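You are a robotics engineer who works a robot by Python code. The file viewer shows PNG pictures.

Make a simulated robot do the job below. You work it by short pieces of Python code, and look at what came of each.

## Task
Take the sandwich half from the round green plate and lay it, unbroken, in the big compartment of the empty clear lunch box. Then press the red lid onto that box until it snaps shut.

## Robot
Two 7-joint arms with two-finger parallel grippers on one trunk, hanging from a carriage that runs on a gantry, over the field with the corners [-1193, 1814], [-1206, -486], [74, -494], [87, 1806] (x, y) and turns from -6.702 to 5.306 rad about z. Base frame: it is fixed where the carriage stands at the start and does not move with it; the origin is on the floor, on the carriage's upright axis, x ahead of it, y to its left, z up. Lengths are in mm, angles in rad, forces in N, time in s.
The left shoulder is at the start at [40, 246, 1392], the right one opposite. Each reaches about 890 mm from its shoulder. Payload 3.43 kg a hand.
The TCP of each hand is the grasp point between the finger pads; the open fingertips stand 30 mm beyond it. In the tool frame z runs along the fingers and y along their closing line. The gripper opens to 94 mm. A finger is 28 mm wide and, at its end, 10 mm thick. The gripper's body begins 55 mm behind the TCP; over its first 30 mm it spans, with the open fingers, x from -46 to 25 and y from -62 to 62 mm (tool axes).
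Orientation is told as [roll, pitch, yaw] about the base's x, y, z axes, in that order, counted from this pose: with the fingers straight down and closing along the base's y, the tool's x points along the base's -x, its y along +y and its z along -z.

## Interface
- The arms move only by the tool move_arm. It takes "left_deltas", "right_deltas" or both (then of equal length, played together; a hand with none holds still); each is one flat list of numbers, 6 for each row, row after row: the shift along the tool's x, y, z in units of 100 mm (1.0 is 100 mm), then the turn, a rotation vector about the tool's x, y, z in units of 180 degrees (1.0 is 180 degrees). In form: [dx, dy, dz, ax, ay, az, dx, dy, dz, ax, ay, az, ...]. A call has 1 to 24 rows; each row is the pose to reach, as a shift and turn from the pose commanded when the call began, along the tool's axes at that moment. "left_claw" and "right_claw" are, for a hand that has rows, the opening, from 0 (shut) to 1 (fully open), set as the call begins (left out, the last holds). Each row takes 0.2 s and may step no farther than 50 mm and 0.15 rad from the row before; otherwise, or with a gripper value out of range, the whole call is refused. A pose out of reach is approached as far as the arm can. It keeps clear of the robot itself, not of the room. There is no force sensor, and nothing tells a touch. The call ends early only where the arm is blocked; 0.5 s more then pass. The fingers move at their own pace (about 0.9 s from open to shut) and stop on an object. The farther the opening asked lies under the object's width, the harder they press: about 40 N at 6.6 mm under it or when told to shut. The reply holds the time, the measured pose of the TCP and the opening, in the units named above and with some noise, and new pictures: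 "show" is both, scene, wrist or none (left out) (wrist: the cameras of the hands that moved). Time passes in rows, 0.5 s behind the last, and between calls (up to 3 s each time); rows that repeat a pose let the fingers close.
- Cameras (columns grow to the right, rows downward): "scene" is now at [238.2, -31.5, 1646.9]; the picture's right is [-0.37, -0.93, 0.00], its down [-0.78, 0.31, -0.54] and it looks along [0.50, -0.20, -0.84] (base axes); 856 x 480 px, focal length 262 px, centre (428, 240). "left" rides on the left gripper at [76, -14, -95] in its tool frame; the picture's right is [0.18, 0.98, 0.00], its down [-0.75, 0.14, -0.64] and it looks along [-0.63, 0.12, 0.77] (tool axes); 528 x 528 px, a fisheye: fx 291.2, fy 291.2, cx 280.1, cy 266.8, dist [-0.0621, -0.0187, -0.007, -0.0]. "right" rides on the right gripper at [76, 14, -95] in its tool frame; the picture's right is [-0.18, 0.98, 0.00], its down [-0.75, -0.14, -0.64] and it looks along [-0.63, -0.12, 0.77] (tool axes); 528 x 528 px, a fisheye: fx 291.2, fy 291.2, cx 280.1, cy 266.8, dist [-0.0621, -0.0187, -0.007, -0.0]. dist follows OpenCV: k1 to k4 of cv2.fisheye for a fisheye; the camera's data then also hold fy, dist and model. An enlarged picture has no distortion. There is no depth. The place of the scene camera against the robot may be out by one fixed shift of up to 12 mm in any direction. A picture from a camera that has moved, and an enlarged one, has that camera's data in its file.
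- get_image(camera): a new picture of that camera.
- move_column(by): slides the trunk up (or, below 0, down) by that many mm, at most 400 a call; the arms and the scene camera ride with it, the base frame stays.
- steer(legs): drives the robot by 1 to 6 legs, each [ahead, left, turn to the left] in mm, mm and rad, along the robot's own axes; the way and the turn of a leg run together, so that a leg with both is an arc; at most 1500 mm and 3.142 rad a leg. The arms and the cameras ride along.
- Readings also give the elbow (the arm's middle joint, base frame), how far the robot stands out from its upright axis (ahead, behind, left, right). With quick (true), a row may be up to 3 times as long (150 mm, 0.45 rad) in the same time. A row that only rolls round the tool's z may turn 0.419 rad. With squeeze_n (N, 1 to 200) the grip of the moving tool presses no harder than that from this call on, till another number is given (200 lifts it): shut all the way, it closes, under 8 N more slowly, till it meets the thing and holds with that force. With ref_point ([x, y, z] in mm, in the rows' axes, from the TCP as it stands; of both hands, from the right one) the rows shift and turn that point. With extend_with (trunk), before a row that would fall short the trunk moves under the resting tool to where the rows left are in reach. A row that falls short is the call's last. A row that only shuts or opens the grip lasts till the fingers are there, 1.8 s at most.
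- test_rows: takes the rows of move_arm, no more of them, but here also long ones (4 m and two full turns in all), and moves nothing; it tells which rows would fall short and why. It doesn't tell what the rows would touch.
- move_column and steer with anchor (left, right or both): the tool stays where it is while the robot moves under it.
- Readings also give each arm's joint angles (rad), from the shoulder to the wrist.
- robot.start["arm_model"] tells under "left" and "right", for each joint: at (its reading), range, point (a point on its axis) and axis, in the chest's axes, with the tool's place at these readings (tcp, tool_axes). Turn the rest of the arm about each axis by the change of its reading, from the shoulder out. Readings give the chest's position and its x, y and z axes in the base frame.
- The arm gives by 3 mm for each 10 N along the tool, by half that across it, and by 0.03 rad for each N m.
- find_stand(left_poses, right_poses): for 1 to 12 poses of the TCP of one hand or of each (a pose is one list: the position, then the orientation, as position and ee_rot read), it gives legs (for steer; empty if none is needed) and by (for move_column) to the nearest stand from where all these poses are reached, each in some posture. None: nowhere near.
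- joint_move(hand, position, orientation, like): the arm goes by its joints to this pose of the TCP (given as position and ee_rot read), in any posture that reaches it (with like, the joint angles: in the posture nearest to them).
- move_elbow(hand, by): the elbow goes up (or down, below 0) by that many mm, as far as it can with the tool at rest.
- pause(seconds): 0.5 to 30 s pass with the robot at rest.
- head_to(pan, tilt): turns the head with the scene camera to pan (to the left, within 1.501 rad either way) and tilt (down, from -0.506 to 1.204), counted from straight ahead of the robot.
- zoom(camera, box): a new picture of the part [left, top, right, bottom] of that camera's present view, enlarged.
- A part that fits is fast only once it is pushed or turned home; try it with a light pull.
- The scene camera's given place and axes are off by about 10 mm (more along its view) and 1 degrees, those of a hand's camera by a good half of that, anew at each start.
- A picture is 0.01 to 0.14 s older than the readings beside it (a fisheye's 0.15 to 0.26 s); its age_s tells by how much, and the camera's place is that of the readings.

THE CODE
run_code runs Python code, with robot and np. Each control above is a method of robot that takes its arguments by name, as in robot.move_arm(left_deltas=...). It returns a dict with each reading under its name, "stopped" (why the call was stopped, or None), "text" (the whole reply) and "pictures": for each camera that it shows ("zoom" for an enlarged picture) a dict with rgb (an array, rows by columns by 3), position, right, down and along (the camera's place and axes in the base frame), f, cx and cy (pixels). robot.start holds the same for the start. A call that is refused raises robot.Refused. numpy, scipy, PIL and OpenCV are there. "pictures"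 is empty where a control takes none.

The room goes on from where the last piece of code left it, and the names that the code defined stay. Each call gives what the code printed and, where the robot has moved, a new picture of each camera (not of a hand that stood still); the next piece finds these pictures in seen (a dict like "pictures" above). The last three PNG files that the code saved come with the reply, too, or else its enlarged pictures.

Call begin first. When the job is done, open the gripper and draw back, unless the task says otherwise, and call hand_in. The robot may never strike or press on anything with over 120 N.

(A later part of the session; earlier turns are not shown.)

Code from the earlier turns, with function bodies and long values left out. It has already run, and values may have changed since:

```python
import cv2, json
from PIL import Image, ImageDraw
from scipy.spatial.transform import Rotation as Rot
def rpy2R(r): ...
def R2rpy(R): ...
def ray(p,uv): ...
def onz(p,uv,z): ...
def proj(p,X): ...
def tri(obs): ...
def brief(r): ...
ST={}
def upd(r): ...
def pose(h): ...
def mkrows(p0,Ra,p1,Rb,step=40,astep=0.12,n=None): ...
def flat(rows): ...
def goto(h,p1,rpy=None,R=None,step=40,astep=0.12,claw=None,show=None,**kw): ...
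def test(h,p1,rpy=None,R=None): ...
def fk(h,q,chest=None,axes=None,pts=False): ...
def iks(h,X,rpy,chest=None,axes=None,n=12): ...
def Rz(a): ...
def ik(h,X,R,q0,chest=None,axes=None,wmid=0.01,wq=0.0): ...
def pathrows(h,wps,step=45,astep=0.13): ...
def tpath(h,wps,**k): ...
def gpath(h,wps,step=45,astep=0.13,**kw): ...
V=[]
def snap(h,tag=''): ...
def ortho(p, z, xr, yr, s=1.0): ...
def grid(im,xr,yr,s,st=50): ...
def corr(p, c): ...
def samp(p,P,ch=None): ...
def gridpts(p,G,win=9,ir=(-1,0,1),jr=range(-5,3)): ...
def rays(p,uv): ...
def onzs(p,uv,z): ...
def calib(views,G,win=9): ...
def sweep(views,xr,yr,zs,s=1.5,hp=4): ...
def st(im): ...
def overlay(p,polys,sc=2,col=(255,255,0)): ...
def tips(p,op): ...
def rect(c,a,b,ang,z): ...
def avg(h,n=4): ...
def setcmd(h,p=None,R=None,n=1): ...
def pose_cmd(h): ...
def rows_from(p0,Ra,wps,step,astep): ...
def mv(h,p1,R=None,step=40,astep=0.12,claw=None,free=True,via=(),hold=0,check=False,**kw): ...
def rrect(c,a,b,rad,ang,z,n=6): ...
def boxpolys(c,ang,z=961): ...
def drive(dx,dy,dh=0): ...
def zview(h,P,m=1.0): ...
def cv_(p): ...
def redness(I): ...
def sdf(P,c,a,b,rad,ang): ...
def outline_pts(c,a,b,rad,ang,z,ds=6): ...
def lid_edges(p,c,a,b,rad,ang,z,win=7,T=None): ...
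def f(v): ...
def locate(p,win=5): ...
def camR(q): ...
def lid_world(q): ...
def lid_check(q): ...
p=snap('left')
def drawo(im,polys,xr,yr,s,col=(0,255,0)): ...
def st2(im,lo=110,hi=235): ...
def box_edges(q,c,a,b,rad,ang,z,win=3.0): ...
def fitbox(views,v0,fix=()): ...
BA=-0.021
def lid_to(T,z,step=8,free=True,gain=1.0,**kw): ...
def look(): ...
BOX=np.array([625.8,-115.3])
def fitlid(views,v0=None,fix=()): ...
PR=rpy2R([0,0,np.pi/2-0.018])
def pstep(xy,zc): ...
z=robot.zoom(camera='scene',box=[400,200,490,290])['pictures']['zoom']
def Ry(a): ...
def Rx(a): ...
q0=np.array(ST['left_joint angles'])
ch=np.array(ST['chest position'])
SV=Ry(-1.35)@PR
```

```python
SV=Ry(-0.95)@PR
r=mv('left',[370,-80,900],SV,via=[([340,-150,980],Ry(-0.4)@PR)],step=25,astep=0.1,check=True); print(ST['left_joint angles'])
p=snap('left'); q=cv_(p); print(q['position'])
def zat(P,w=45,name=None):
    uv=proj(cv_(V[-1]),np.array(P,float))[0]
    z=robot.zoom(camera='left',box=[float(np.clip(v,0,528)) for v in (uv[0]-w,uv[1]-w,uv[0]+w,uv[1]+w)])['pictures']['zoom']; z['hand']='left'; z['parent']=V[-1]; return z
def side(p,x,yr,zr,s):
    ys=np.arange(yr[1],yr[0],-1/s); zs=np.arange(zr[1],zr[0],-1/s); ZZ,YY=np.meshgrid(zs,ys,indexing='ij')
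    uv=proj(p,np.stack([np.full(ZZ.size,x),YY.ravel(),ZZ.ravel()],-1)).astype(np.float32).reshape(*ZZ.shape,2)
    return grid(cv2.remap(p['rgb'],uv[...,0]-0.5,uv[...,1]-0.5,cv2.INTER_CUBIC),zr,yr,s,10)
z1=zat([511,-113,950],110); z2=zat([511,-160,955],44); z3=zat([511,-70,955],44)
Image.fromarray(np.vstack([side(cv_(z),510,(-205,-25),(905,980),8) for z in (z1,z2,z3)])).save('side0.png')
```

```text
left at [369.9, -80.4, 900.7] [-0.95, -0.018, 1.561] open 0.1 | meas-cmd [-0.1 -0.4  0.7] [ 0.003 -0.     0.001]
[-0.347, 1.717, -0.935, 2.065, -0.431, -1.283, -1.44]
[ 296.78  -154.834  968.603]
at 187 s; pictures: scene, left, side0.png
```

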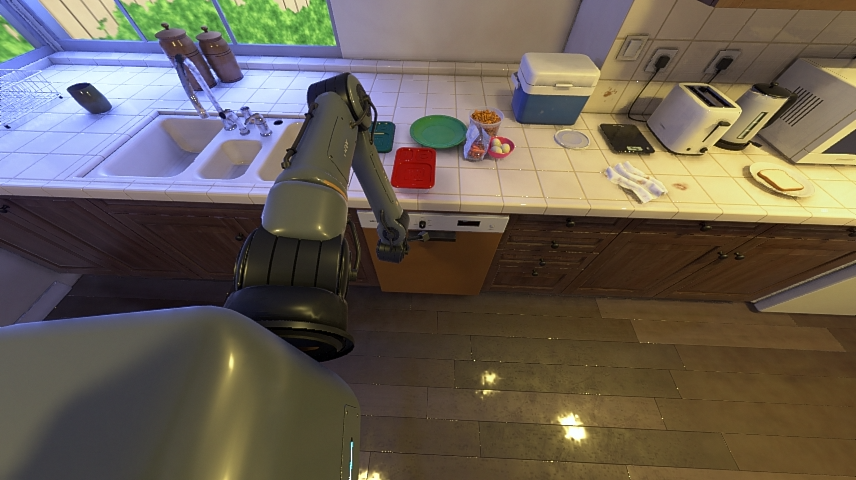

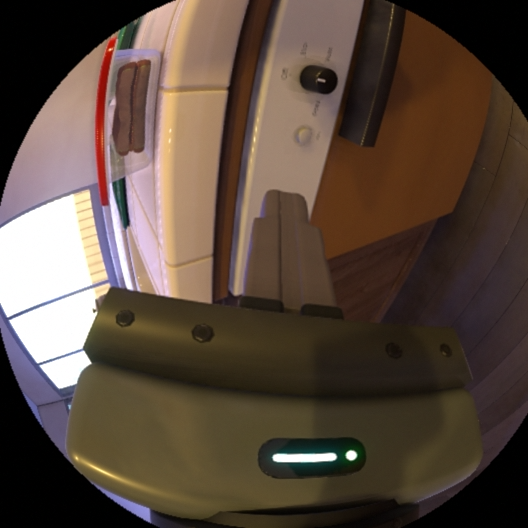

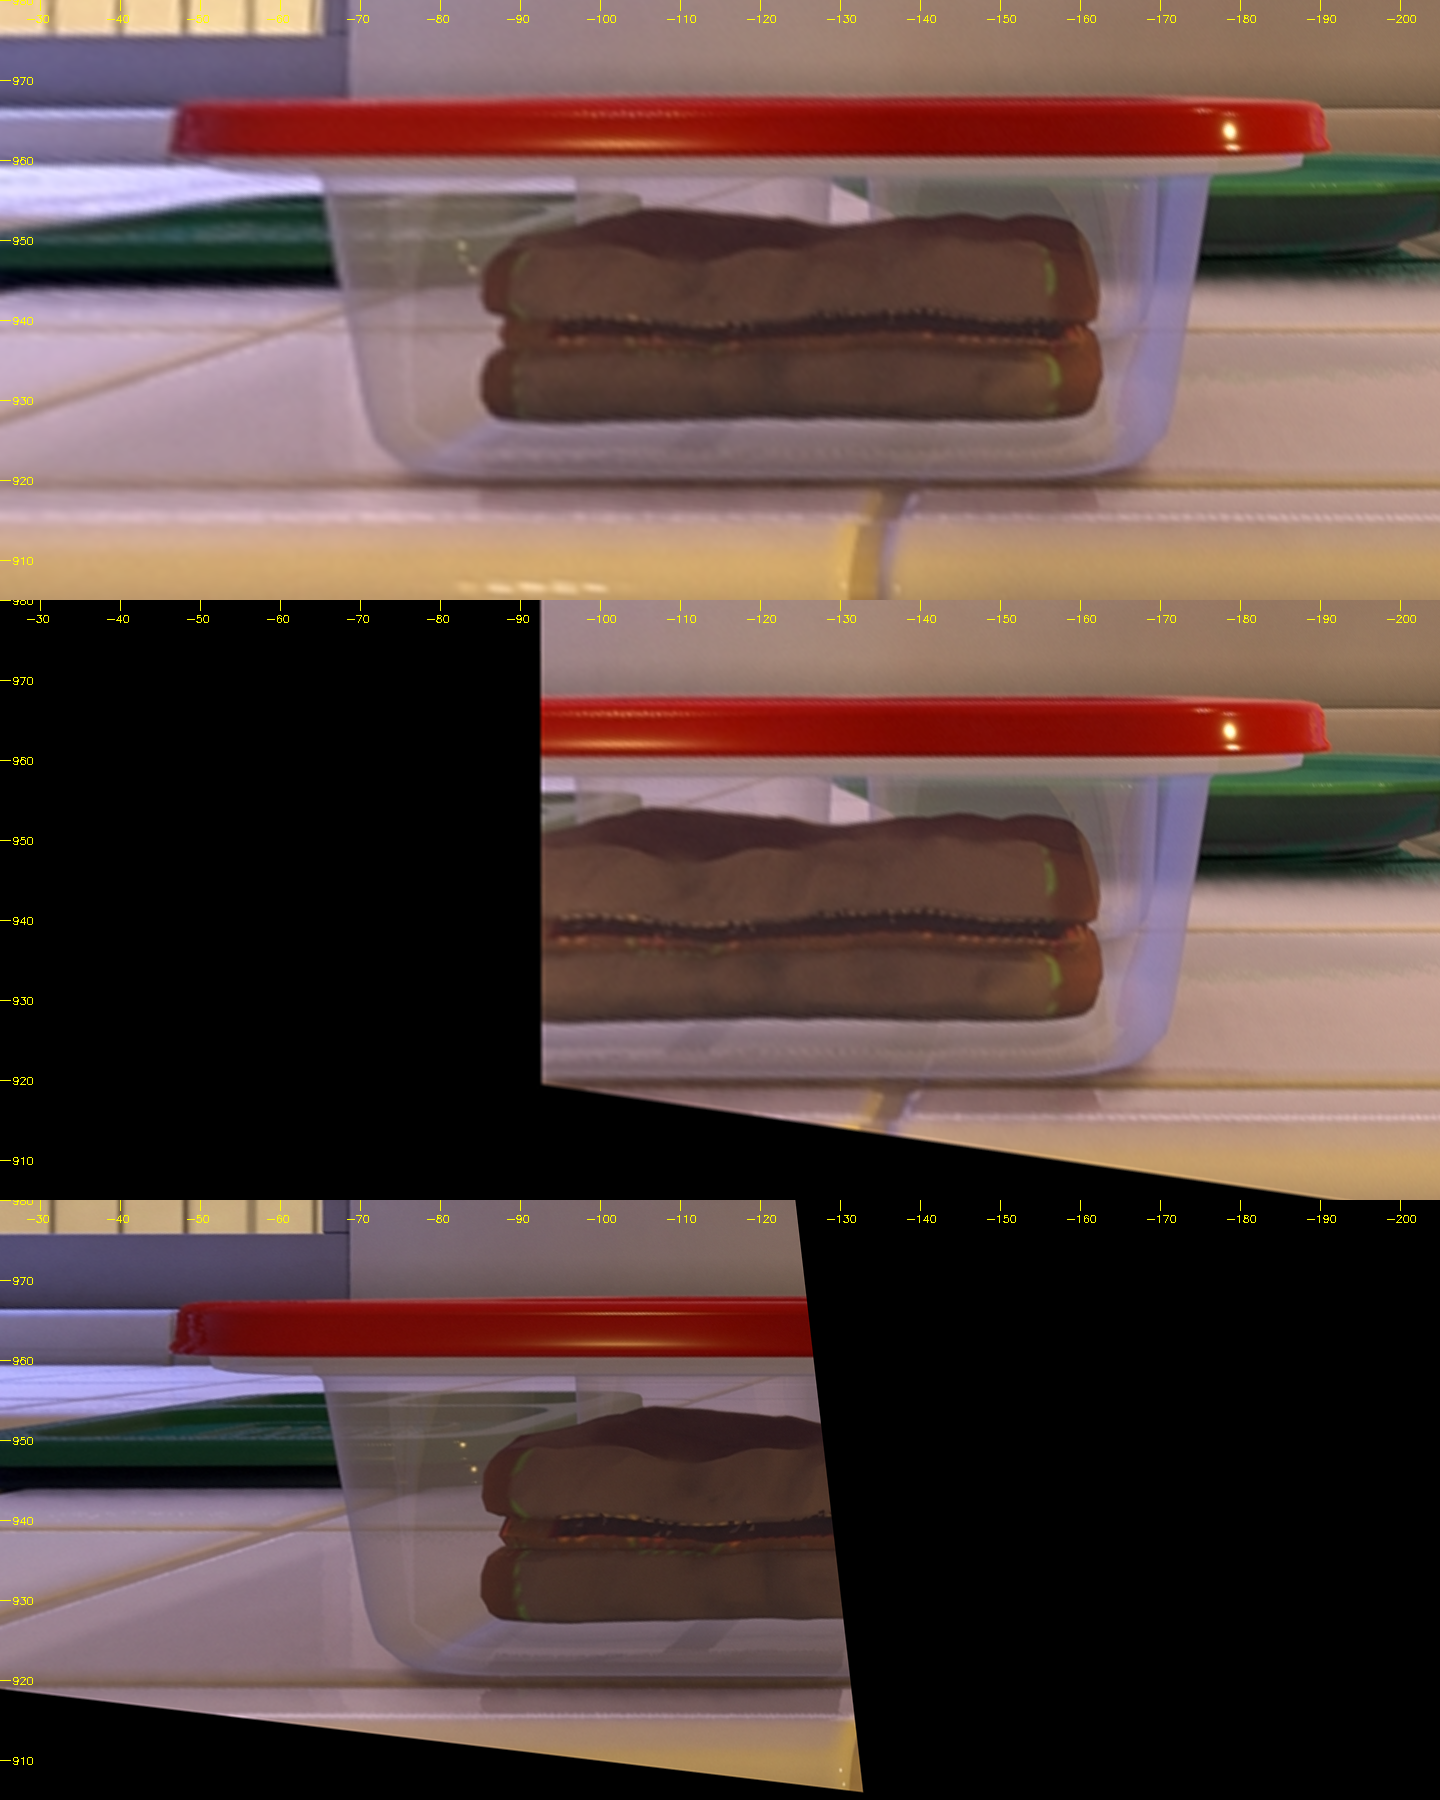

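```python
r=mv('left',[280,-227,1050],PR,via=[([340,-150,980],Ry(-0.4)@PR)],step=25,astep=0.1,check=True)
r=drive(345,110)
def lid_edges(p,c,a,b,rad,ang,z,win=7,T=None):
    Q,N=outline_pts(c,a,b,rad,ang,z); offs=np.arange(-win,win+.01,0.25); out=[]
    if T is not None: Q=Q@T[0].T+T[1]; N=N@T[0].T
    for q,n in zip(Q,N):
        I=samp(p,q+offs[:,None]*n)
        if I.sum(1).min()<25: continue
        f=redness(I); i_,o_=f[:6].mean(),f[-6:].mean()
        if i_<0.45 or o_>0.3 or I[-6:,0].mean()<0.75*I[:6,0].mean(): continue
        t=(i_+o_)/2+0.03; k=np.argmax(f<t)
        if k<3: continue
        d=offs[k-1]+0.25*(f[k-1]-t)/(f[k-1]-f[k])
        out.append(proj(p,q+d*n)[0])
    return np.array(out).reshape(-1,2)
def L2W(v): return BOX+Rz(BA)[:2,:2]@np.array(v,float)
xy=L2W([-76,36])
r=mv('left',[*xy,1010],PR,via=[([*xy,1045],PR)],step=20,check=True)
r=mv('left',[*xy,998],PR,step=4)
def pstep(xy,zc):
    r=mv('left',[*xy,zc],PR,step=1.5,free=False)
    q=locate(snap('left')); print('   cmd',zc,'cam z %.2f'%q['position'][2],'give %.1f'%(ST['left_position'][2]-zc))
    return r,q
CZ=[]
for zc in (993,990,987,984,981):
    r,q=pstep(xy,zc); CZ.append(q['position'][2])
    if r['stopped'] or CZ[-1]<CZ[0]-1.8: break
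z=robot.zoom(camera='scene',box=[400,200,490,290])['pictures']['zoom']; Image.fromarray(z['rgb']).save('z2.png')
```

```text
left at [281.2, -227.2, 1047.8] [0.001, 0.003, 1.549] open 0.1 | meas-cmd [ 1.2 -0.2 -2.2] [-0.003  0.001 -0.004]
robot [58.4, 76.5, -1.427] stopped None [622.7, -116.9, 1047.0] [0.001, 0.003, 1.549]
left at [551.0, -79.1, 1011.9] [0.001, 0.003, 1.549] open 0.1 | meas-cmd [ 0.4 -1.4  1.9] [-0.003  0.001 -0.004]
left at [550.5, -77.2, 997.3] [0.001, 0.003, 1.549] open 0.1 | meas-cmd [-0.1  0.5 -0.7] [-0.003  0.001 -0.004]
left at [549.2, -77.0, 994.1] [0.0, -0.004, 1.554] open 0.1 | meas-cmd [-1.4  0.7  1.1] [ 0.004 -0.     0.001]
locate n 26 own [-0.001 -0.001  0.001 -0.12   0.64  -0.448] res 0.54
   cmd 993 cam z 1093.36 give 1.1
left at [549.2, -77.0, 993.8] [0.0, -0.002, 1.554] open 0.1 | meas-cmd [-1.4  0.7  3.8] [ 0.002 -0.     0.001]
locate n 21 own [-0.001 -0.001  0.001 -0.396  0.64  -0.17 ] res 0.26
   cmd 990 cam z 1092.85 give 3.7
left at [549.3, -77.1, 993.6] [0.001, -0.002, 1.554] open 0.1 | meas-cmd [-1.3  0.6  6.6] [0.002 0.001 0.001]
locate n 22 own [-0.001 -0.001  0.001 -0.091  0.584 -0.351] res 0.24
   cmd 987 cam z 1092.85 give 6.6
left at [550.0, -77.8, 995.2] [0.001, -0.004, 1.554] open 0.1 | meas-cmd [-0.6 -0.1 11.2] [0.004 0.001 0.001]
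locate n 17 own [-0.001  0.     0.001 -0.105  0.36   0.014] res 0.21
   cmd 984 cam z 1092.43 give 11.2
left at [550.2, -78.0, 995.1] [-0.001, -0.002, 1.557] open 0.1 | meas-cmd [-0.4 -0.3 14.1] [ 0.002 -0.001  0.004]
locate n 18 own [-0.001 -0.     0.001  0.257  0.326 -0.188] res 0.20
   cmd 981 cam z 1092.56 give 14.1
at 202 s; pictures: scene, right, left, z2.png
```

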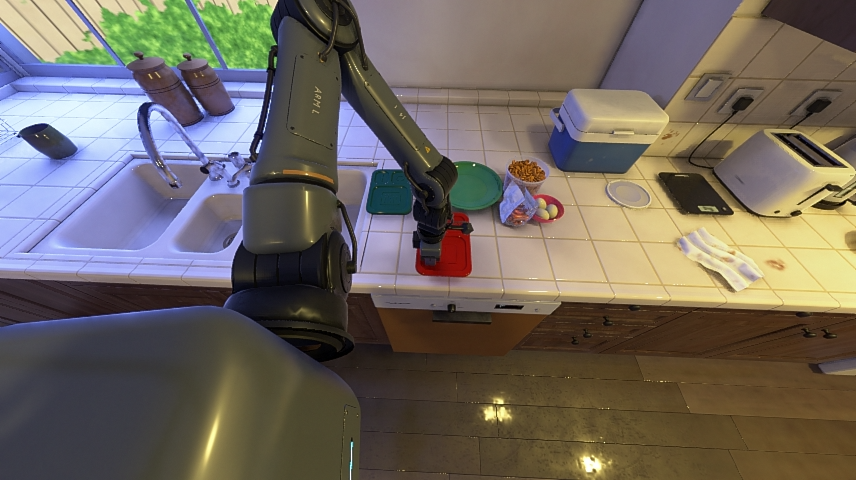

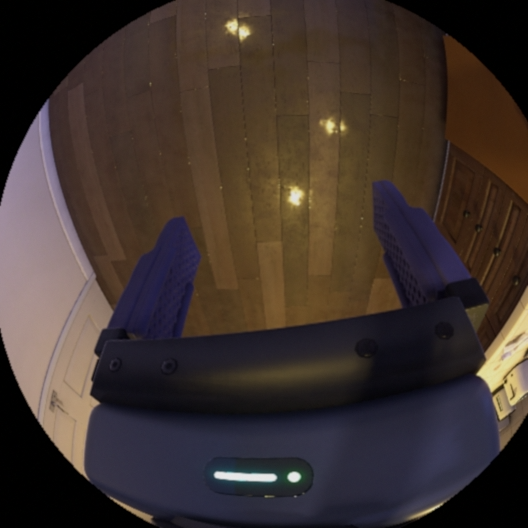

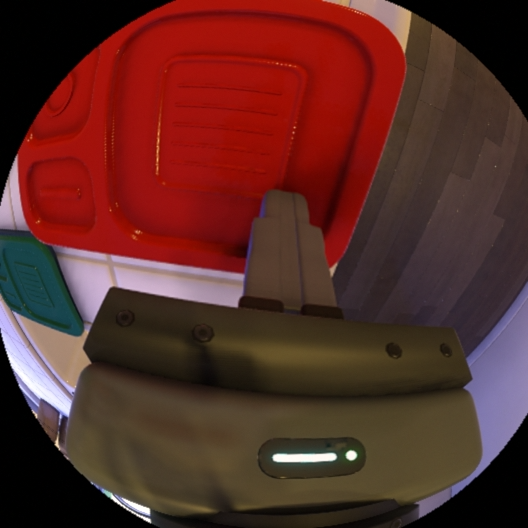

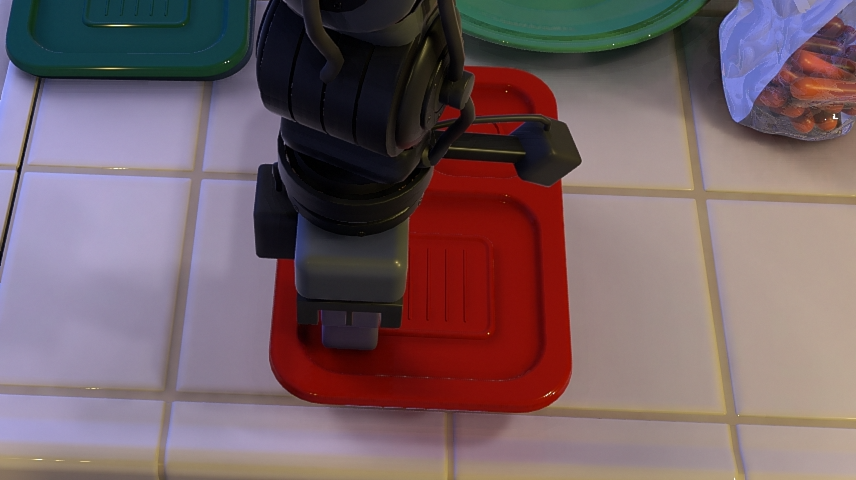

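```python
r=mv('left',[*xy,996],PR,step=3,free=False)
r=mv('left',[*xy,1040],PR,step=15,free=False)
gx=L2W([24.3,-28])
r=mv('left',[*gx,1036],PR,step=25,claw=26/94,hold=2)
q=locate(snap('left')); v=fitlid([q],fix=(4,5))
gx=v[:2]+Rz(v[2])[:2,:2]@np.array([24.3,-28]); print(gx)
r=mv('left',[*gx,1000],PR,step=8)
r=mv('left',[*gx,992.5],PR,step=2,free=False)
r=mv('left',[*gx,992.5],PR,claw=0,hold=6,free=False,squeeze_n=20)
q=locate(snap('left')); v=fitlid([q],fix=(4,5))
za_=robot.zoom(camera='scene',box=[400,200,490,290])['pictures']['zoom']; Image.fromarray(za_['rgb']).save('z2.png')
```

```text
left at [550.4, -77.2, 995.9] [-0.001, -0.006, 1.556] open 0.1 | meas-cmd [-0.2  0.5 -0.1] [ 0.006 -0.001  0.003]
left at [550.1, -75.9, 1039.6] [-0.001, -0.006, 1.556] open 0.1 | meas-cmd [-0.5  1.8 -0.4] [ 0.006 -0.001  0.003]
left at [647.0, -142.7, 1036.3] [-0.001, -0.006, 1.556] open 26.0 | meas-cmd [-2.5  1.1  0.3] [ 0.006 -0.001  0.003]
locate n 20 own [ 0.002  0.001  0.001 -0.252 -0.435 -0.853] res 0.20
[72] lid x,y,ang,z,rx,ry [626.1008, -116.8215, -0.0134, 965.0214, 0.0, 0.0] res 0.10
[ 650.025 -145.144]
left at [648.9, -144.4, 1000.2] [-0.001, -0.006, 1.556] open 26.0 | meas-cmd [-1.1  0.7  0.2] [ 0.006 -0.001  0.003]
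left at [649.8, -145.1, 994.9] [-0.001, -0.006, 1.556] open 26.0 | meas-cmd [-0.2  0.   2.4] [ 0.006 -0.001  0.003]
left at [650.1, -145.1, 995.1] [-0.001, 0.0, 1.555] open 10.1 | meas-cmd [0.1 0.  2.6] [-0.    -0.001  0.002]
locate n 20 own [-0.    -0.     0.    -1.219  0.222  0.335] res 0.15
[50] lid x,y,ang,z,rx,ry [622.6516, -117.6856, -0.0146, 969.0878, 0.0, 0.0] res 0.05
at 212 s; pictures: scene, left, z2.png
```

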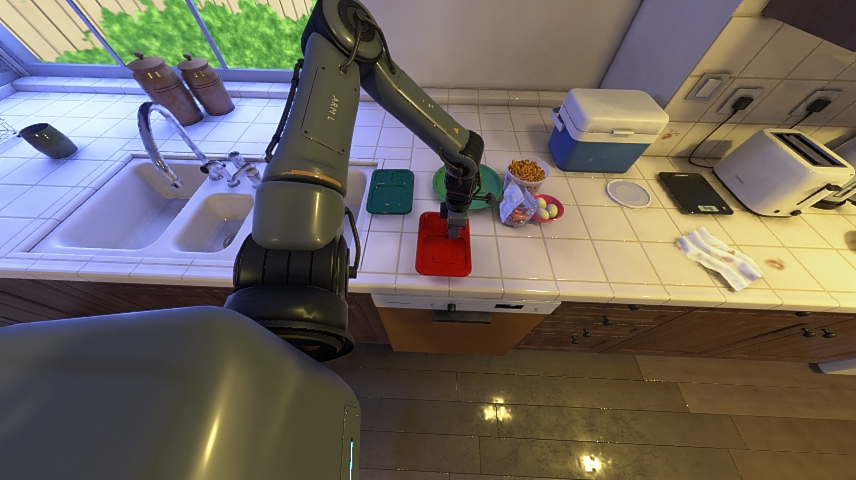

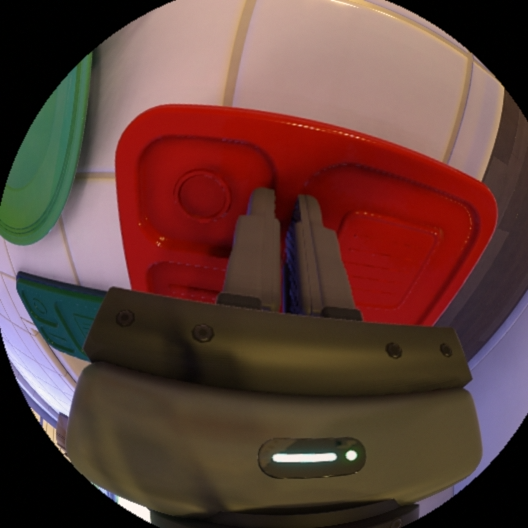

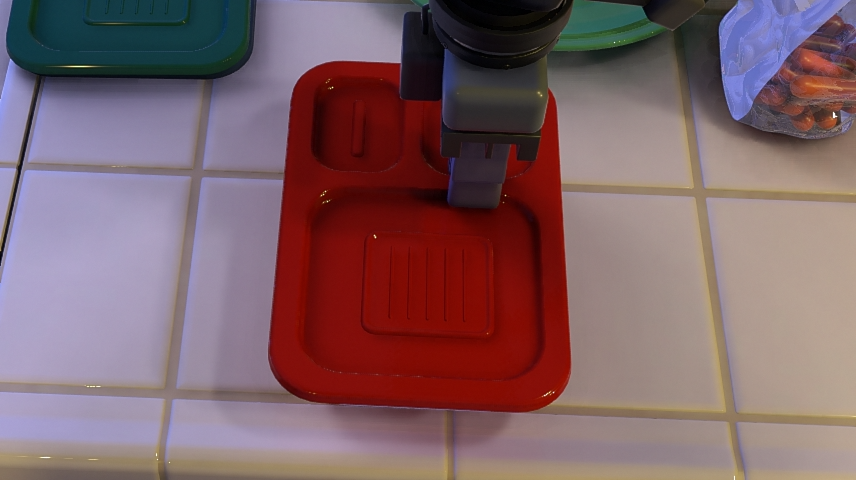

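```python
r=mv('left',[*gx,1003],PR,step=1.5,free=False)
q=locate(snap('left')); T=lid_check(q)
zb_=robot.zoom(camera='scene',box=[400,200,490,290])['pictures']['zoom']; Image.fromarray(zb_['rgb']).save('z2.png')
```

```text
left at [650.5, -144.0, 1003.4] [-0.001, 0.0, 1.555] open 10.1 | meas-cmd [0.5 1.1 0.4] [-0.    -0.001  0.002]
locate n 20 own [-0.001 -0.     0.001  0.492  0.212  0.299] res 0.10
lid in hand: n 51 median |res| 0.38 mean -0.20  world [ 625.699 -116.034  972.431] [ 0.003  0.002 -0.018]
at 215 s; pictures: scene, left, z2.png
```

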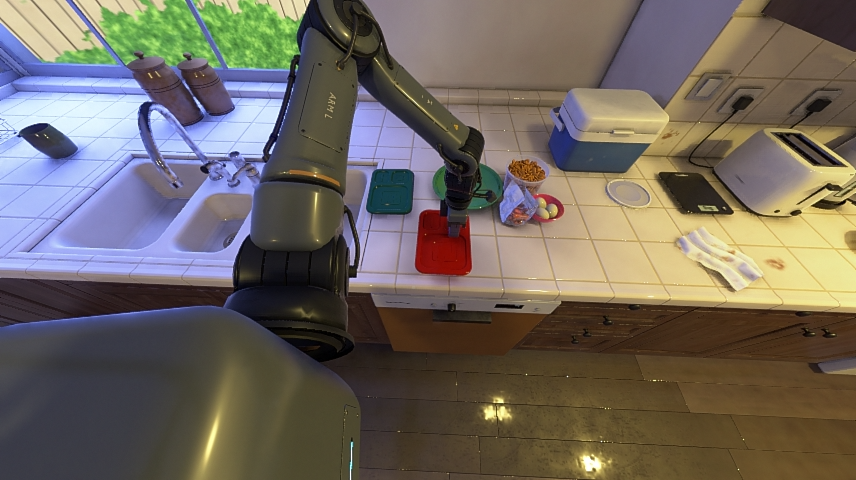

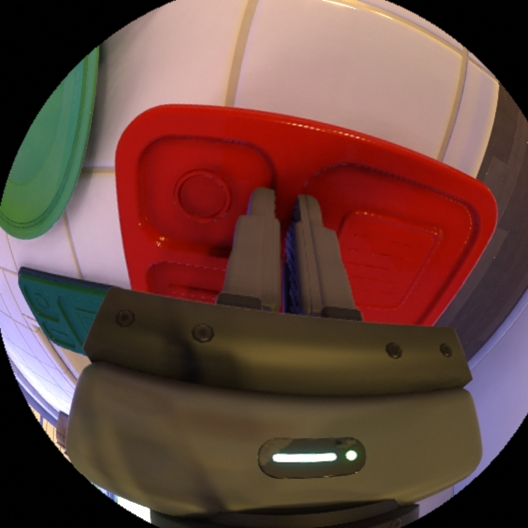

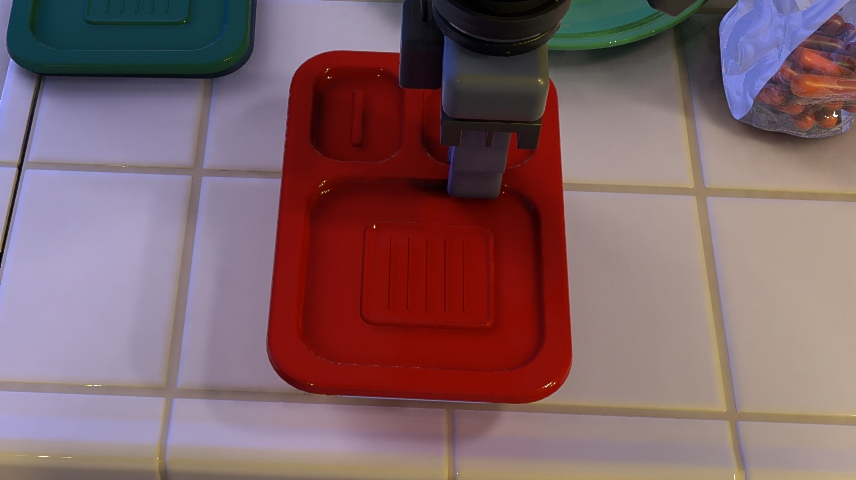

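```python
r=mv('left',[*gx,1013],PR,step=1.5,free=False)
q=locate(snap('left')); T=lid_check(q); print(ST['left_opening'])
zb_=robot.zoom(camera='scene',box=[400,200,490,290])['pictures']['zoom']; Image.fromarray(zb_['rgb']).save('z2.png')
zc_=robot.zoom(camera='scene',box=[410,255,480,290])['pictures']['zoom']; Image.fromarray(zc_['rgb']).save('z1.png')
```

```text
left at [650.3, -145.3, 1012.9] [-0.001, 0.0, 1.556] open 10.1 | meas-cmd [ 0.3 -0.2 -0.1] [-0.    -0.001  0.003]
locate n 20 own [ 0.    -0.     0.    -0.394  0.08  -0.506] res 0.12
lid in hand: n 49 median |res| 0.45 mean -0.17  world [ 625.246 -116.671  981.936] [ 0.003  0.001 -0.019]
10.1
at 217 s; pictures: scene, left, z2.png, z1.png
```

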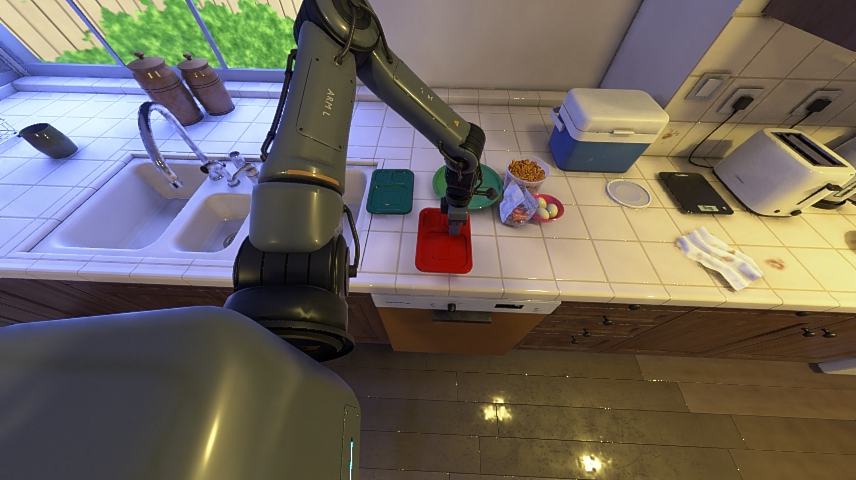

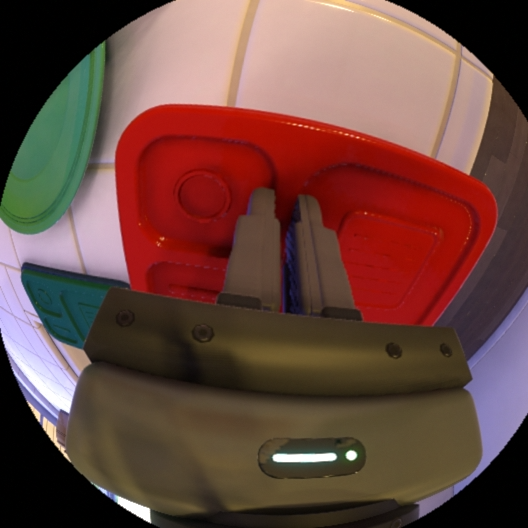

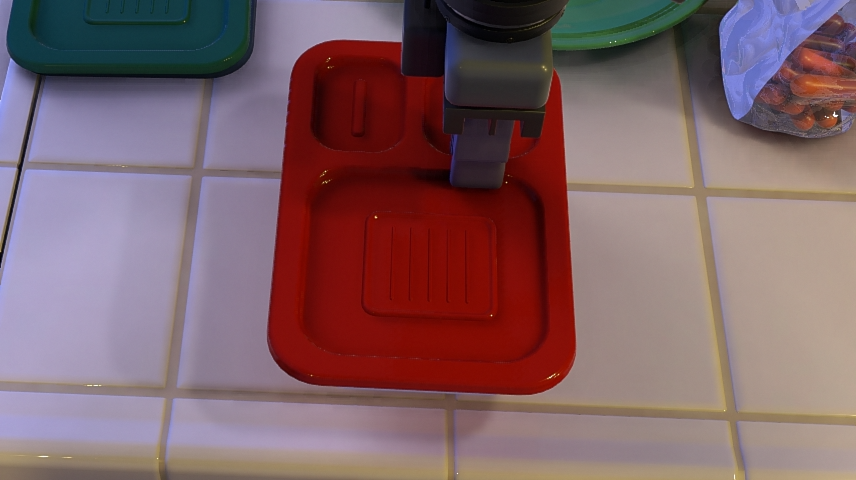

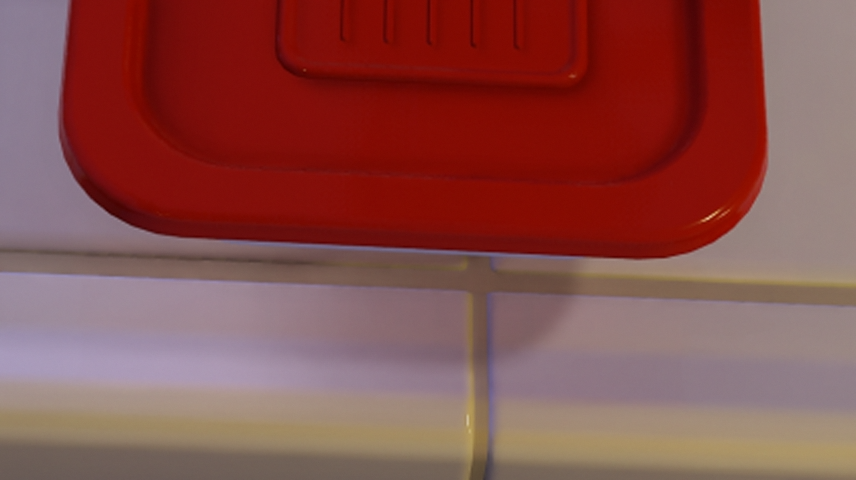

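```python
r=mv('left',[*gx,1003],PR,step=2,free=False)
g2=gx+np.array([5,-34.5])
r=mv('left',[*g2,1003],PR,step=4,free=False,check=True)
r=mv('left',[*g2,993],PR,step=1.5,free=False)
r=mv('left',[*g2,993],PR,claw=22/94,hold=4,free=False)
r=mv('left',[*g2,1045],PR,step=6,free=False)
q=locate(snap('left')); v=fitlid([q],v0=[631,-151,-0.018,964.5,0,0],fix=(4,5))
BOX=v[:2].copy(); BA=v[2]
zb_=robot.zoom(camera='scene',box=[405,200,495,290])['pictures']['zoom']; Image.fromarray(zb_['rgb']).save('z2.png')
```

```text
left at [649.9, -145.0, 1001.3] [-0.002, 0.001, 1.554] open 10.1 | meas-cmd [-0.1  0.1 -1.7] [-0.001 -0.002  0.001]
left at [655.6, -178.6, 1002.5] [-0.002, -0.001, 1.554] open 10.1 | meas-cmd [ 0.6  1.  -0.5] [ 0.001 -0.002  0.001]
left at [655.2, -180.1, 993.5] [-0.002, -0.001, 1.554] open 10.1 | meas-cmd [ 0.2 -0.5  0.5] [ 0.001 -0.002  0.001]
left at [654.8, -180.3, 993.3] [-0.002, 0.001, 1.554] open 21.7 | meas-cmd [-0.2 -0.7  0.3] [-0.001 -0.002  0.001]
left at [656.3, -178.8, 1044.0] [-0.002, -0.001, 1.554] open 21.9 | meas-cmd [ 1.3  0.8 -1. ] [ 0.001 -0.002  0.001]
locate n 24 own [ 0.    -0.     0.    -0.35   0.007 -0.263] res 0.20
[72] lid x,y,ang,z,rx,ry [627.8249, -151.0023, -0.0152, 964.4376, 0.0, 0.0] res 0.10
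at 226 s; pictures: scene, left, z2.png
```

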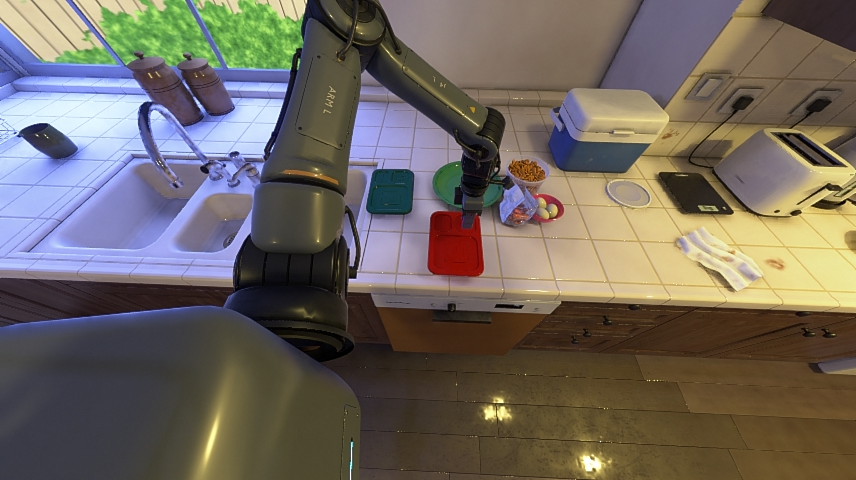

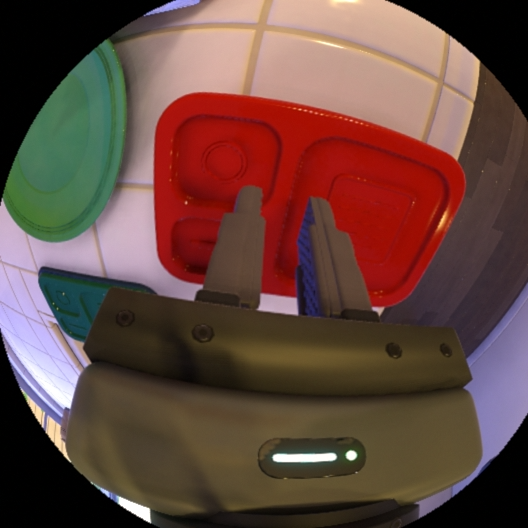

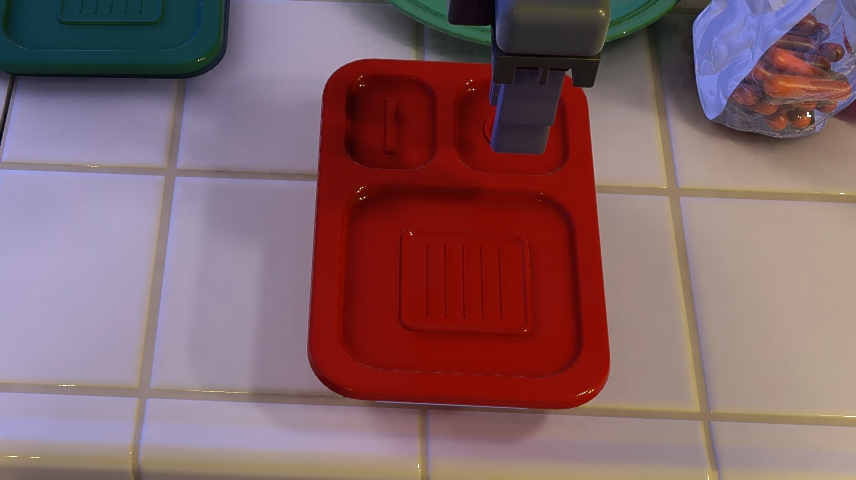

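```python
r=mv('left',pose_cmd('left')[0]+[0,0,-20],PR,claw=0,hold=3,step=10)
for c in ([67,-33],[67,37],[-76,-36]):
    xy=L2W(c)
    r=mv('left',[*xy,1020],PR,step=25,check=True)
    r=mv('left',[*xy,999],PR,step=6)
    for zc in (992,987,982):
        r,q=pstep(xy,zc)
        if r['stopped']: break
    r=mv('left',[*xy,997],PR,step=3,free=False)
    r=mv('left',[*xy,1020],PR,step=12,free=False)
r=mv('left',[*L2W([10,-10]),1070],PR,step=20,claw=1.0,hold=3)
q1=locate(snap('left')); v=fitlid([q1],v0=[*BOX,BA,964.5,0,0],fix=(4,5))
```

```text
left at [655.9, -178.5, 1026.0] [-0.002, -0.001, 1.554] open 0.0 | meas-cmd [0.9 1.1 1. ] [ 0.001 -0.002  0.001]
left at [694.4, -183.8, 1020.1] [0.0, -0.001, 1.554] open 0.0 | meas-cmd [0.1 1.2 0.1] [ 0.001 -0.     0.001]
left at [695.3, -184.6, 998.5] [-0.002, -0.001, 1.554] open 0.0 | meas-cmd [ 1.   0.4 -0.5] [ 0.001 -0.002  0.001]
left at [694.6, -184.3, 995.1] [0.0, -0.001, 1.554] open 0.0 | meas-cmd [0.3 0.7 3.1] [ 0.001 -0.     0.001]
locate n 22 own [-0.001  0.001  0.     0.381  0.951  0.051] res 0.20
   cmd 992 cam z 1092.28 give 3.1
left at [694.9, -184.6, 994.9] [0.0, -0.002, 1.555] open 0.0 | meas-cmd [0.6 0.4 7.9] [ 0.002 -0.     0.002]
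locate n 22 own [ 0.    -0.001  0.    -0.408 -0.015  0.466] res 0.19
   cmd 987 cam z 1091.85 give 7.9
left at [694.5, -185.4, 993.4] [0.002, -0.002, 1.553] open 0.0 | meas-cmd [ 0.2 -0.4 11.4] [0.002 0.002 0.   ]
locate n 20 own [-0.001 -0.001 -0.    -0.555  0.501  0.028] res 0.14
   cmd 982 cam z 1092.00 give 11.4
left at [693.8, -184.8, 996.5] [-0.002, 0.0, 1.554] open 0.0 | meas-cmd [-0.5  0.2 -0.5] [-0.    -0.002  0.001]
left at [694.0, -184.5, 1021.0] [-0.002, 0.0, 1.554] open 0.0 | meas-cmd [-0.3  0.5  1. ] [-0.    -0.002  0.001]
left at [695.8, -116.0, 1020.1] [-0.002, 0.002, 1.554] open 0.0 | meas-cmd [ 0.4 -1.   0.1] [-0.002 -0.002  0.001]
left at [694.3, -114.9, 1000.2] [0.0, 0.0, 1.554] open 0.0 | meas-cmd [-1.1  0.1  1.2] [0.    0.    0.001]
left at [695.9, -113.5, 994.3] [-0.002, 0.0, 1.554] open 0.0 | meas-cmd [0.5 1.5 2.3] [-0.    -0.002  0.001]
locate n 11 own [-0.     0.002  0.     0.757  0.017 -0.319] res 0.17
   cmd 992 cam z 1093.15 give 2.3
left at [696.0, -113.6, 994.1] [0.0, -0.002, 1.554] open 0.0 | meas-cmd [0.6 1.4 7.1] [ 0.002 -0.     0.001]
locate n 12 own [-0.     0.002 -0.     0.703  0.047 -0.387] res 0.22
   cmd 987 cam z 1092.93 give 7.1
left at [696.3, -113.9, 993.9] [-0.002, -0.002, 1.553] open 0.0 | meas-cmd [ 0.9  1.1 11.9] [ 0.002 -0.002  0.   ]
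locate n 16 own [ 0.     0.     0.     0.263 -0.039  0.042] res 0.48
   cmd 982 cam z 1092.55 give 11.9
left at [695.0, -114.9, 997.3] [-0.002, 0.0, 1.554] open 0.0 | meas-cmd [-0.4  0.1  0.3] [-0.    -0.002  0.001]
left at [696.3, -113.2, 1020.2] [-0.002, 0.0, 1.554] open 0.0 | meas-cmd [0.9 1.8 0.2] [-0.    -0.002  0.001]
left at [550.8, -184.4, 1020.3] [-0.004, -0.002, 1.554] open 0.0 | meas-cmd [-0.5  1.4  0.3] [ 0.002 -0.004  0.001]
left at [551.8, -185.9, 998.2] [-0.002, -0.002, 1.554] open 0.0 | meas-cmd [ 0.5 -0.1 -0.8] [ 0.002 -0.002  0.001]
left at [550.8, -186.9, 993.5] [-0.002, 0.0, 1.554] open 0.0 | meas-cmd [-0.5 -1.1  1.5] [-0.    -0.002  0.001]
locate n 22 own [-0.001  0.    -0.     0.368  0.672  0.869] res 0.20
   cmd 992 cam z 1092.56 give 1.5
left at [550.9, -187.2, 993.2] [0.0, 0.0, 1.554] open 0.0 | meas-cmd [-0.4 -1.4  6.2] [0.    0.    0.001]
locate n 20 own [-0.001  0.001 -0.     0.302  0.704  0.921] res 0.20
   cmd 987 cam z 1092.25 give 6.2
left at [552.5, -187.2, 994.1] [0.0, -0.003, 1.556] open 0.0 | meas-cmd [ 1.2 -1.4 12.1] [ 0.003 -0.     0.003]
locate n 21 own [-0.001 -0.001 -0.001 -0.09   1.09   0.347] res 0.20
   cmd 982 cam z 1091.54 give 12.1
left at [551.5, -185.3, 995.6] [0.001, -0.001, 1.555] open 0.0 | meas-cmd [ 0.2  0.5 -1.4] [0.001 0.001 0.002]
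left at [550.8, -186.0, 1018.9] [-0.001, 0.001, 1.555] open 0.0 | meas-cmd [-0.5 -0.2 -1.1] [-0.001 -0.001  0.002]
left at [637.2, -162.0, 1070.6] [0.0, 0.005, 1.555] open 94.1 | meas-cmd [-0.5 -0.8  0.6] [-0.005  0.     0.002]
locate n 36 own [-0.002  0.002  0.     0.381 -0.201  0.148] res 0.25
[83] lid x,y,ang,z,rx,ry [629.7002, -152.3341, -0.0151, 964.0233, 0.0, 0.0] res 0.06
at 257 s; pictures: scene, left
```

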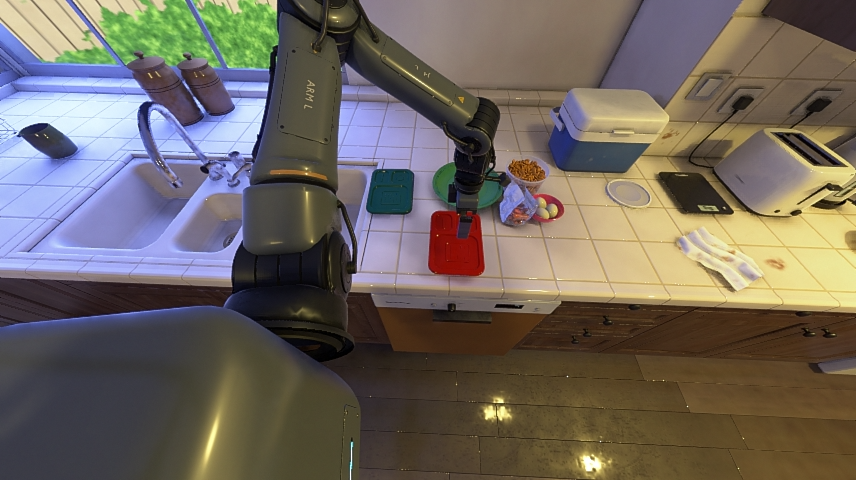

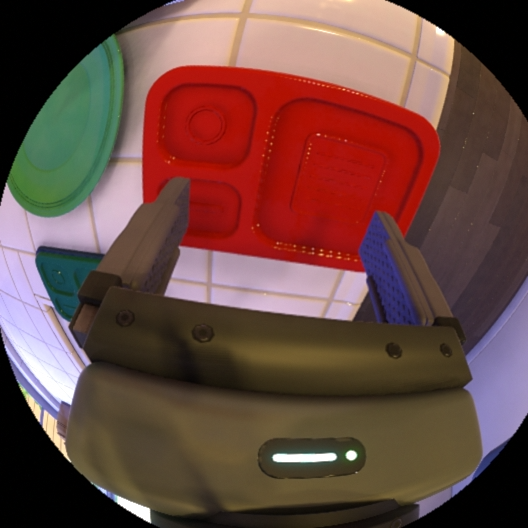

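```python
r=drive(-345,-150)
P0=pose_cmd('left')[0].copy()
r=mv('left',[365,-120,896],SV,via=[([335,-200,985],Ry(-0.4)@PR)],step=25,astep=0.1,check=True)
p=snap('left'); z1=zat([514,-150,950],110); a=side(cv_(z1),513,(-245,-60),(905,980),8)
r=mv('left',[365,-300,896],SV,step=25,check=True)
p=snap('left'); z2=zat([580,-190,950],90); b=side(cv_(z2),513,(-295,-60),(905,980),8*185/235)
w=min(a.shape[1],b.shape[1]); Image.fromarray(np.vstack([a[:,:w],b[:,:w]])).save('side1.png')
```

```text
robot [-286.7, -74.9, -1.424] stopped None [290.3, -312.2, 1070.3] [0.0, 0.005, 1.555]
left at [366.7, -120.1, 897.5] [-0.95, -0.022, 1.56] open 94.1 | meas-cmd [ 1.7 -0.1  1.5] [ 0.007 -0.    -0.   ]
left at [366.8, -298.5, 894.4] [-0.949, -0.011, 1.561] open 94.1 | meas-cmd [ 1.8  1.5 -1.6] [-0.004  0.001  0.001]
at 266 s; pictures: scene, right, left, side1.png
```

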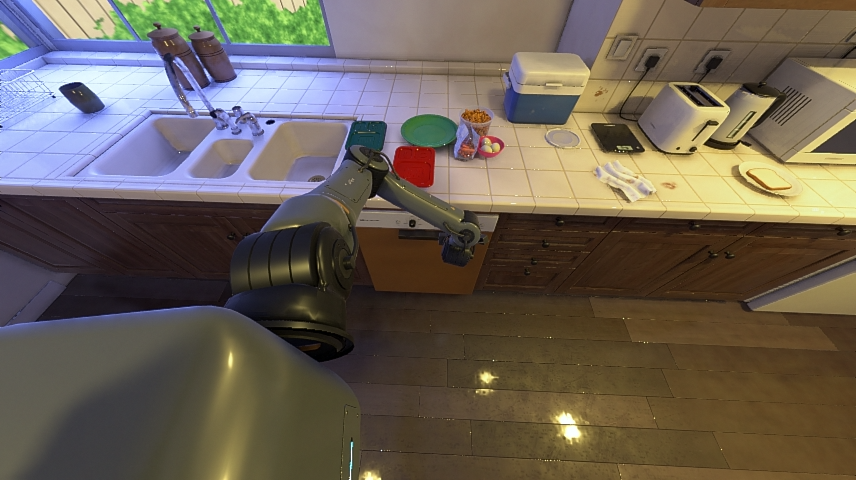

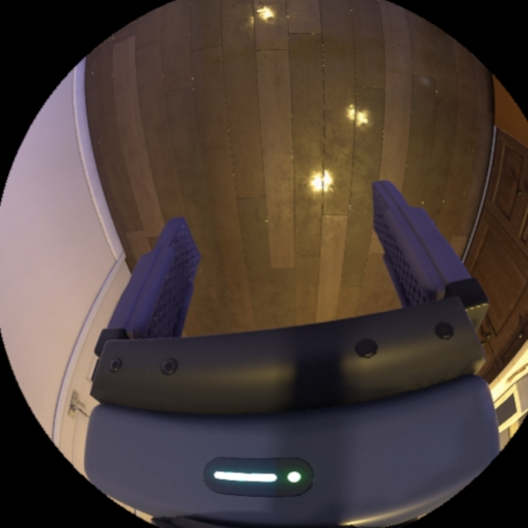

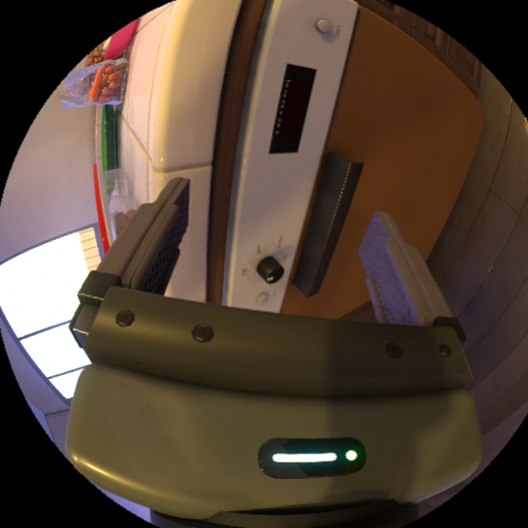

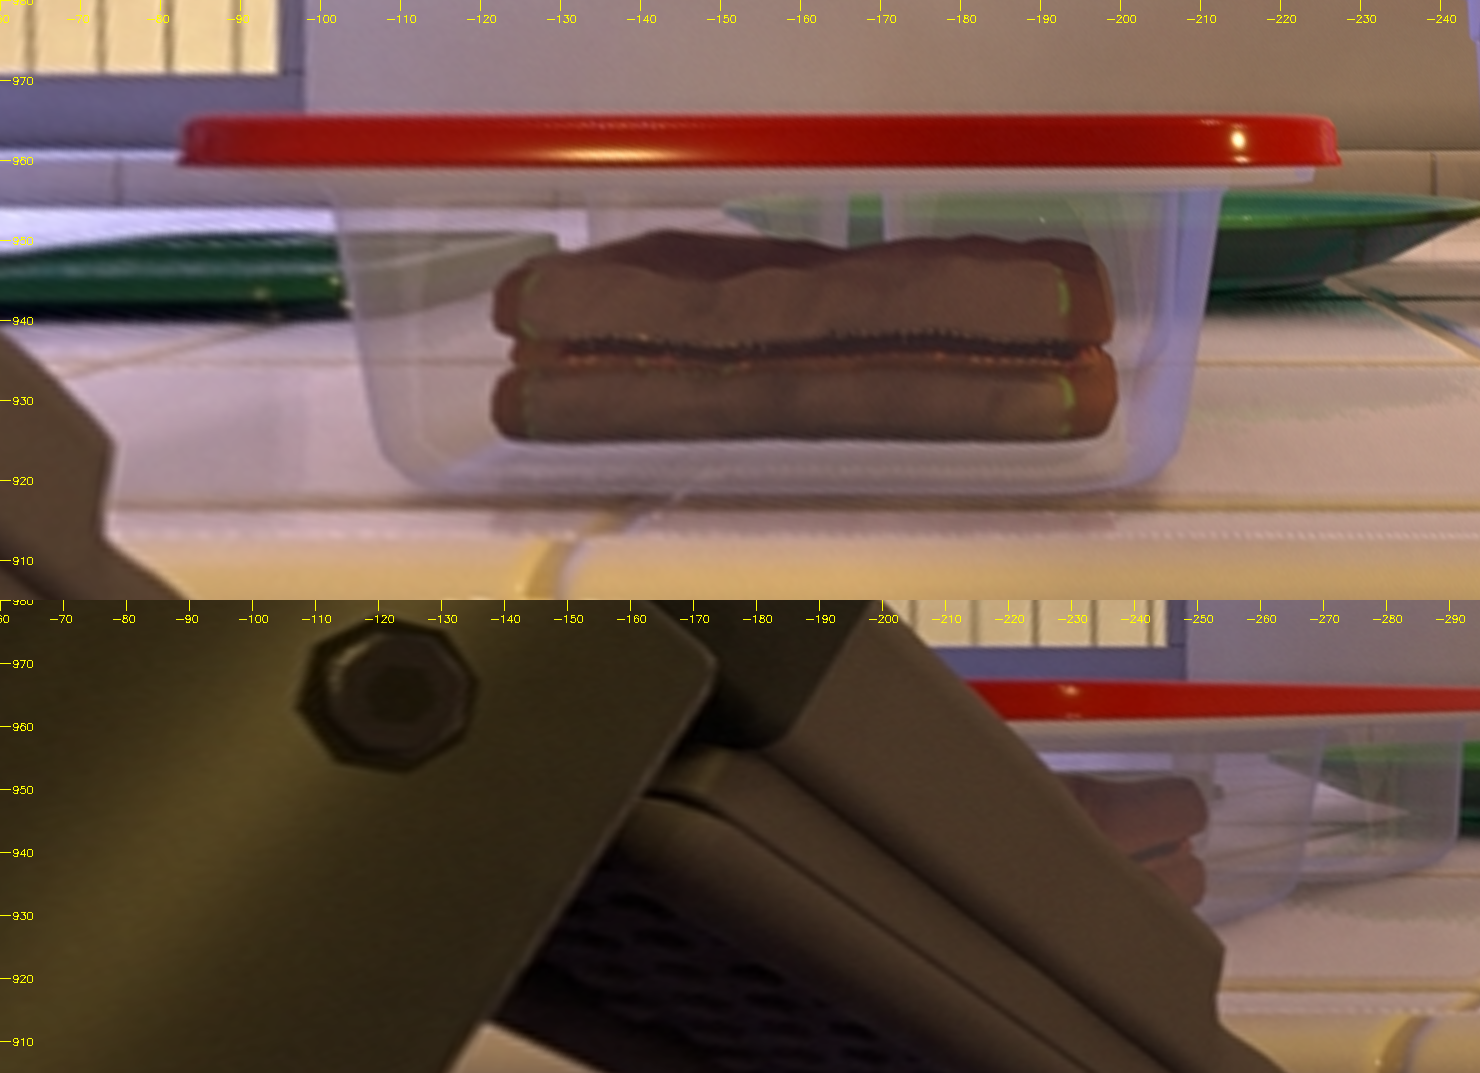

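```python
r=mv('left',[280,-330,1070],PR,via=[([320,-310,985],Ry(-0.4)@PR)],step=25,astep=0.1,check=True)
z=robot.zoom(camera='scene',box=[330,90,540,210])['pictures']['zoom']; Image.fromarray(z['rgb']).save('z2.png'); brief(ST)
```

```text
left at [280.3, -328.8, 1070.3] [0.003, 0.005, 1.554] open 94.1 | meas-cmd [0.3 1.2 0.3] [-0.005  0.003  0.001]
stopped None
time_s 268.3
left_position [280.3, -328.8, 1070.3]
left_ee_rot [0.003, 0.005, 1.554]
left_opening 94.1
right_position [-607.9, -462.1, 1182.1]
right_ee_rot [0.0, 0.001, -1.424]
right_opening 94.1
left_joint angles [0.119, 1.794, -0.293, 1.976, -1.323, 0.141, -1.36]
right_joint angles [-0.161, 2.1, 0.302, 2.318, -1.272, 0.45, 2.51]
left_elbow [293.1, -48.4, 1401.5]
right_elbow [-804.0, -247.6, 1504.9]
robot x, y, heading [-287.1, -75.1, -1.424]
chest position [-288.1, -74.1, 1331.4]
at 268 s; pictures: scene, left, z2.png
```

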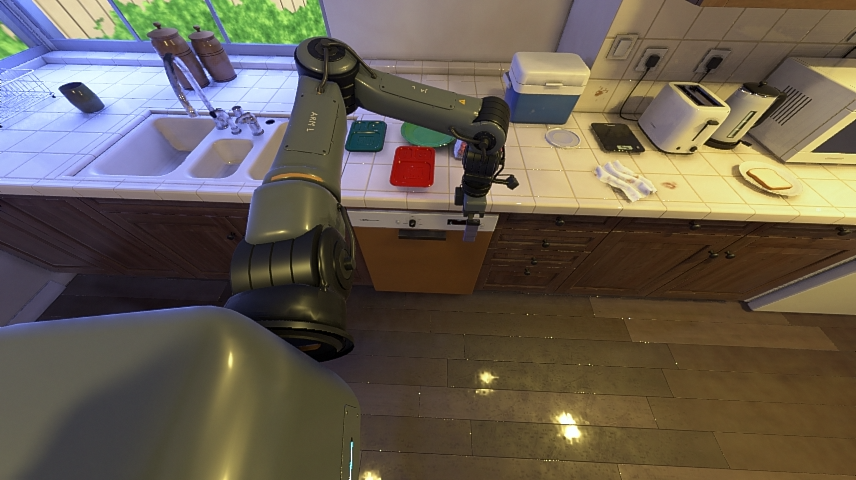

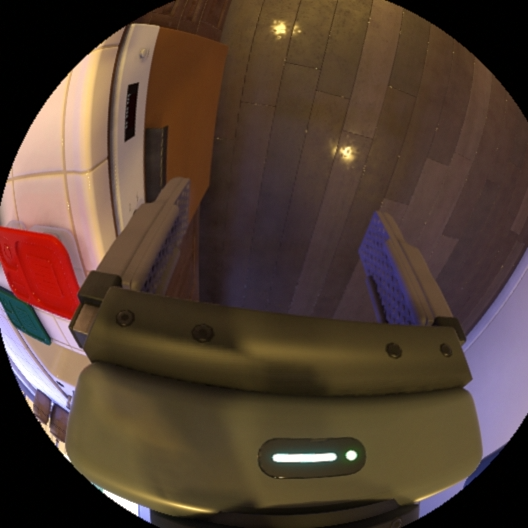

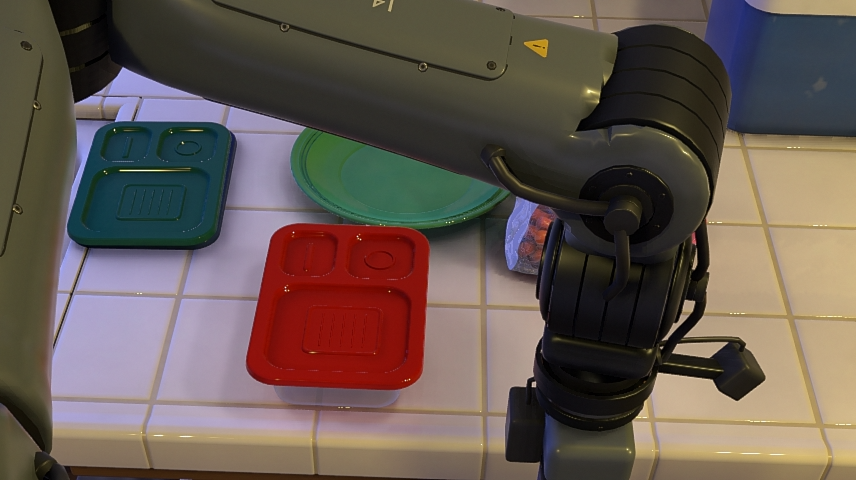

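Request:
hand_in()

```text
Handed in.
```

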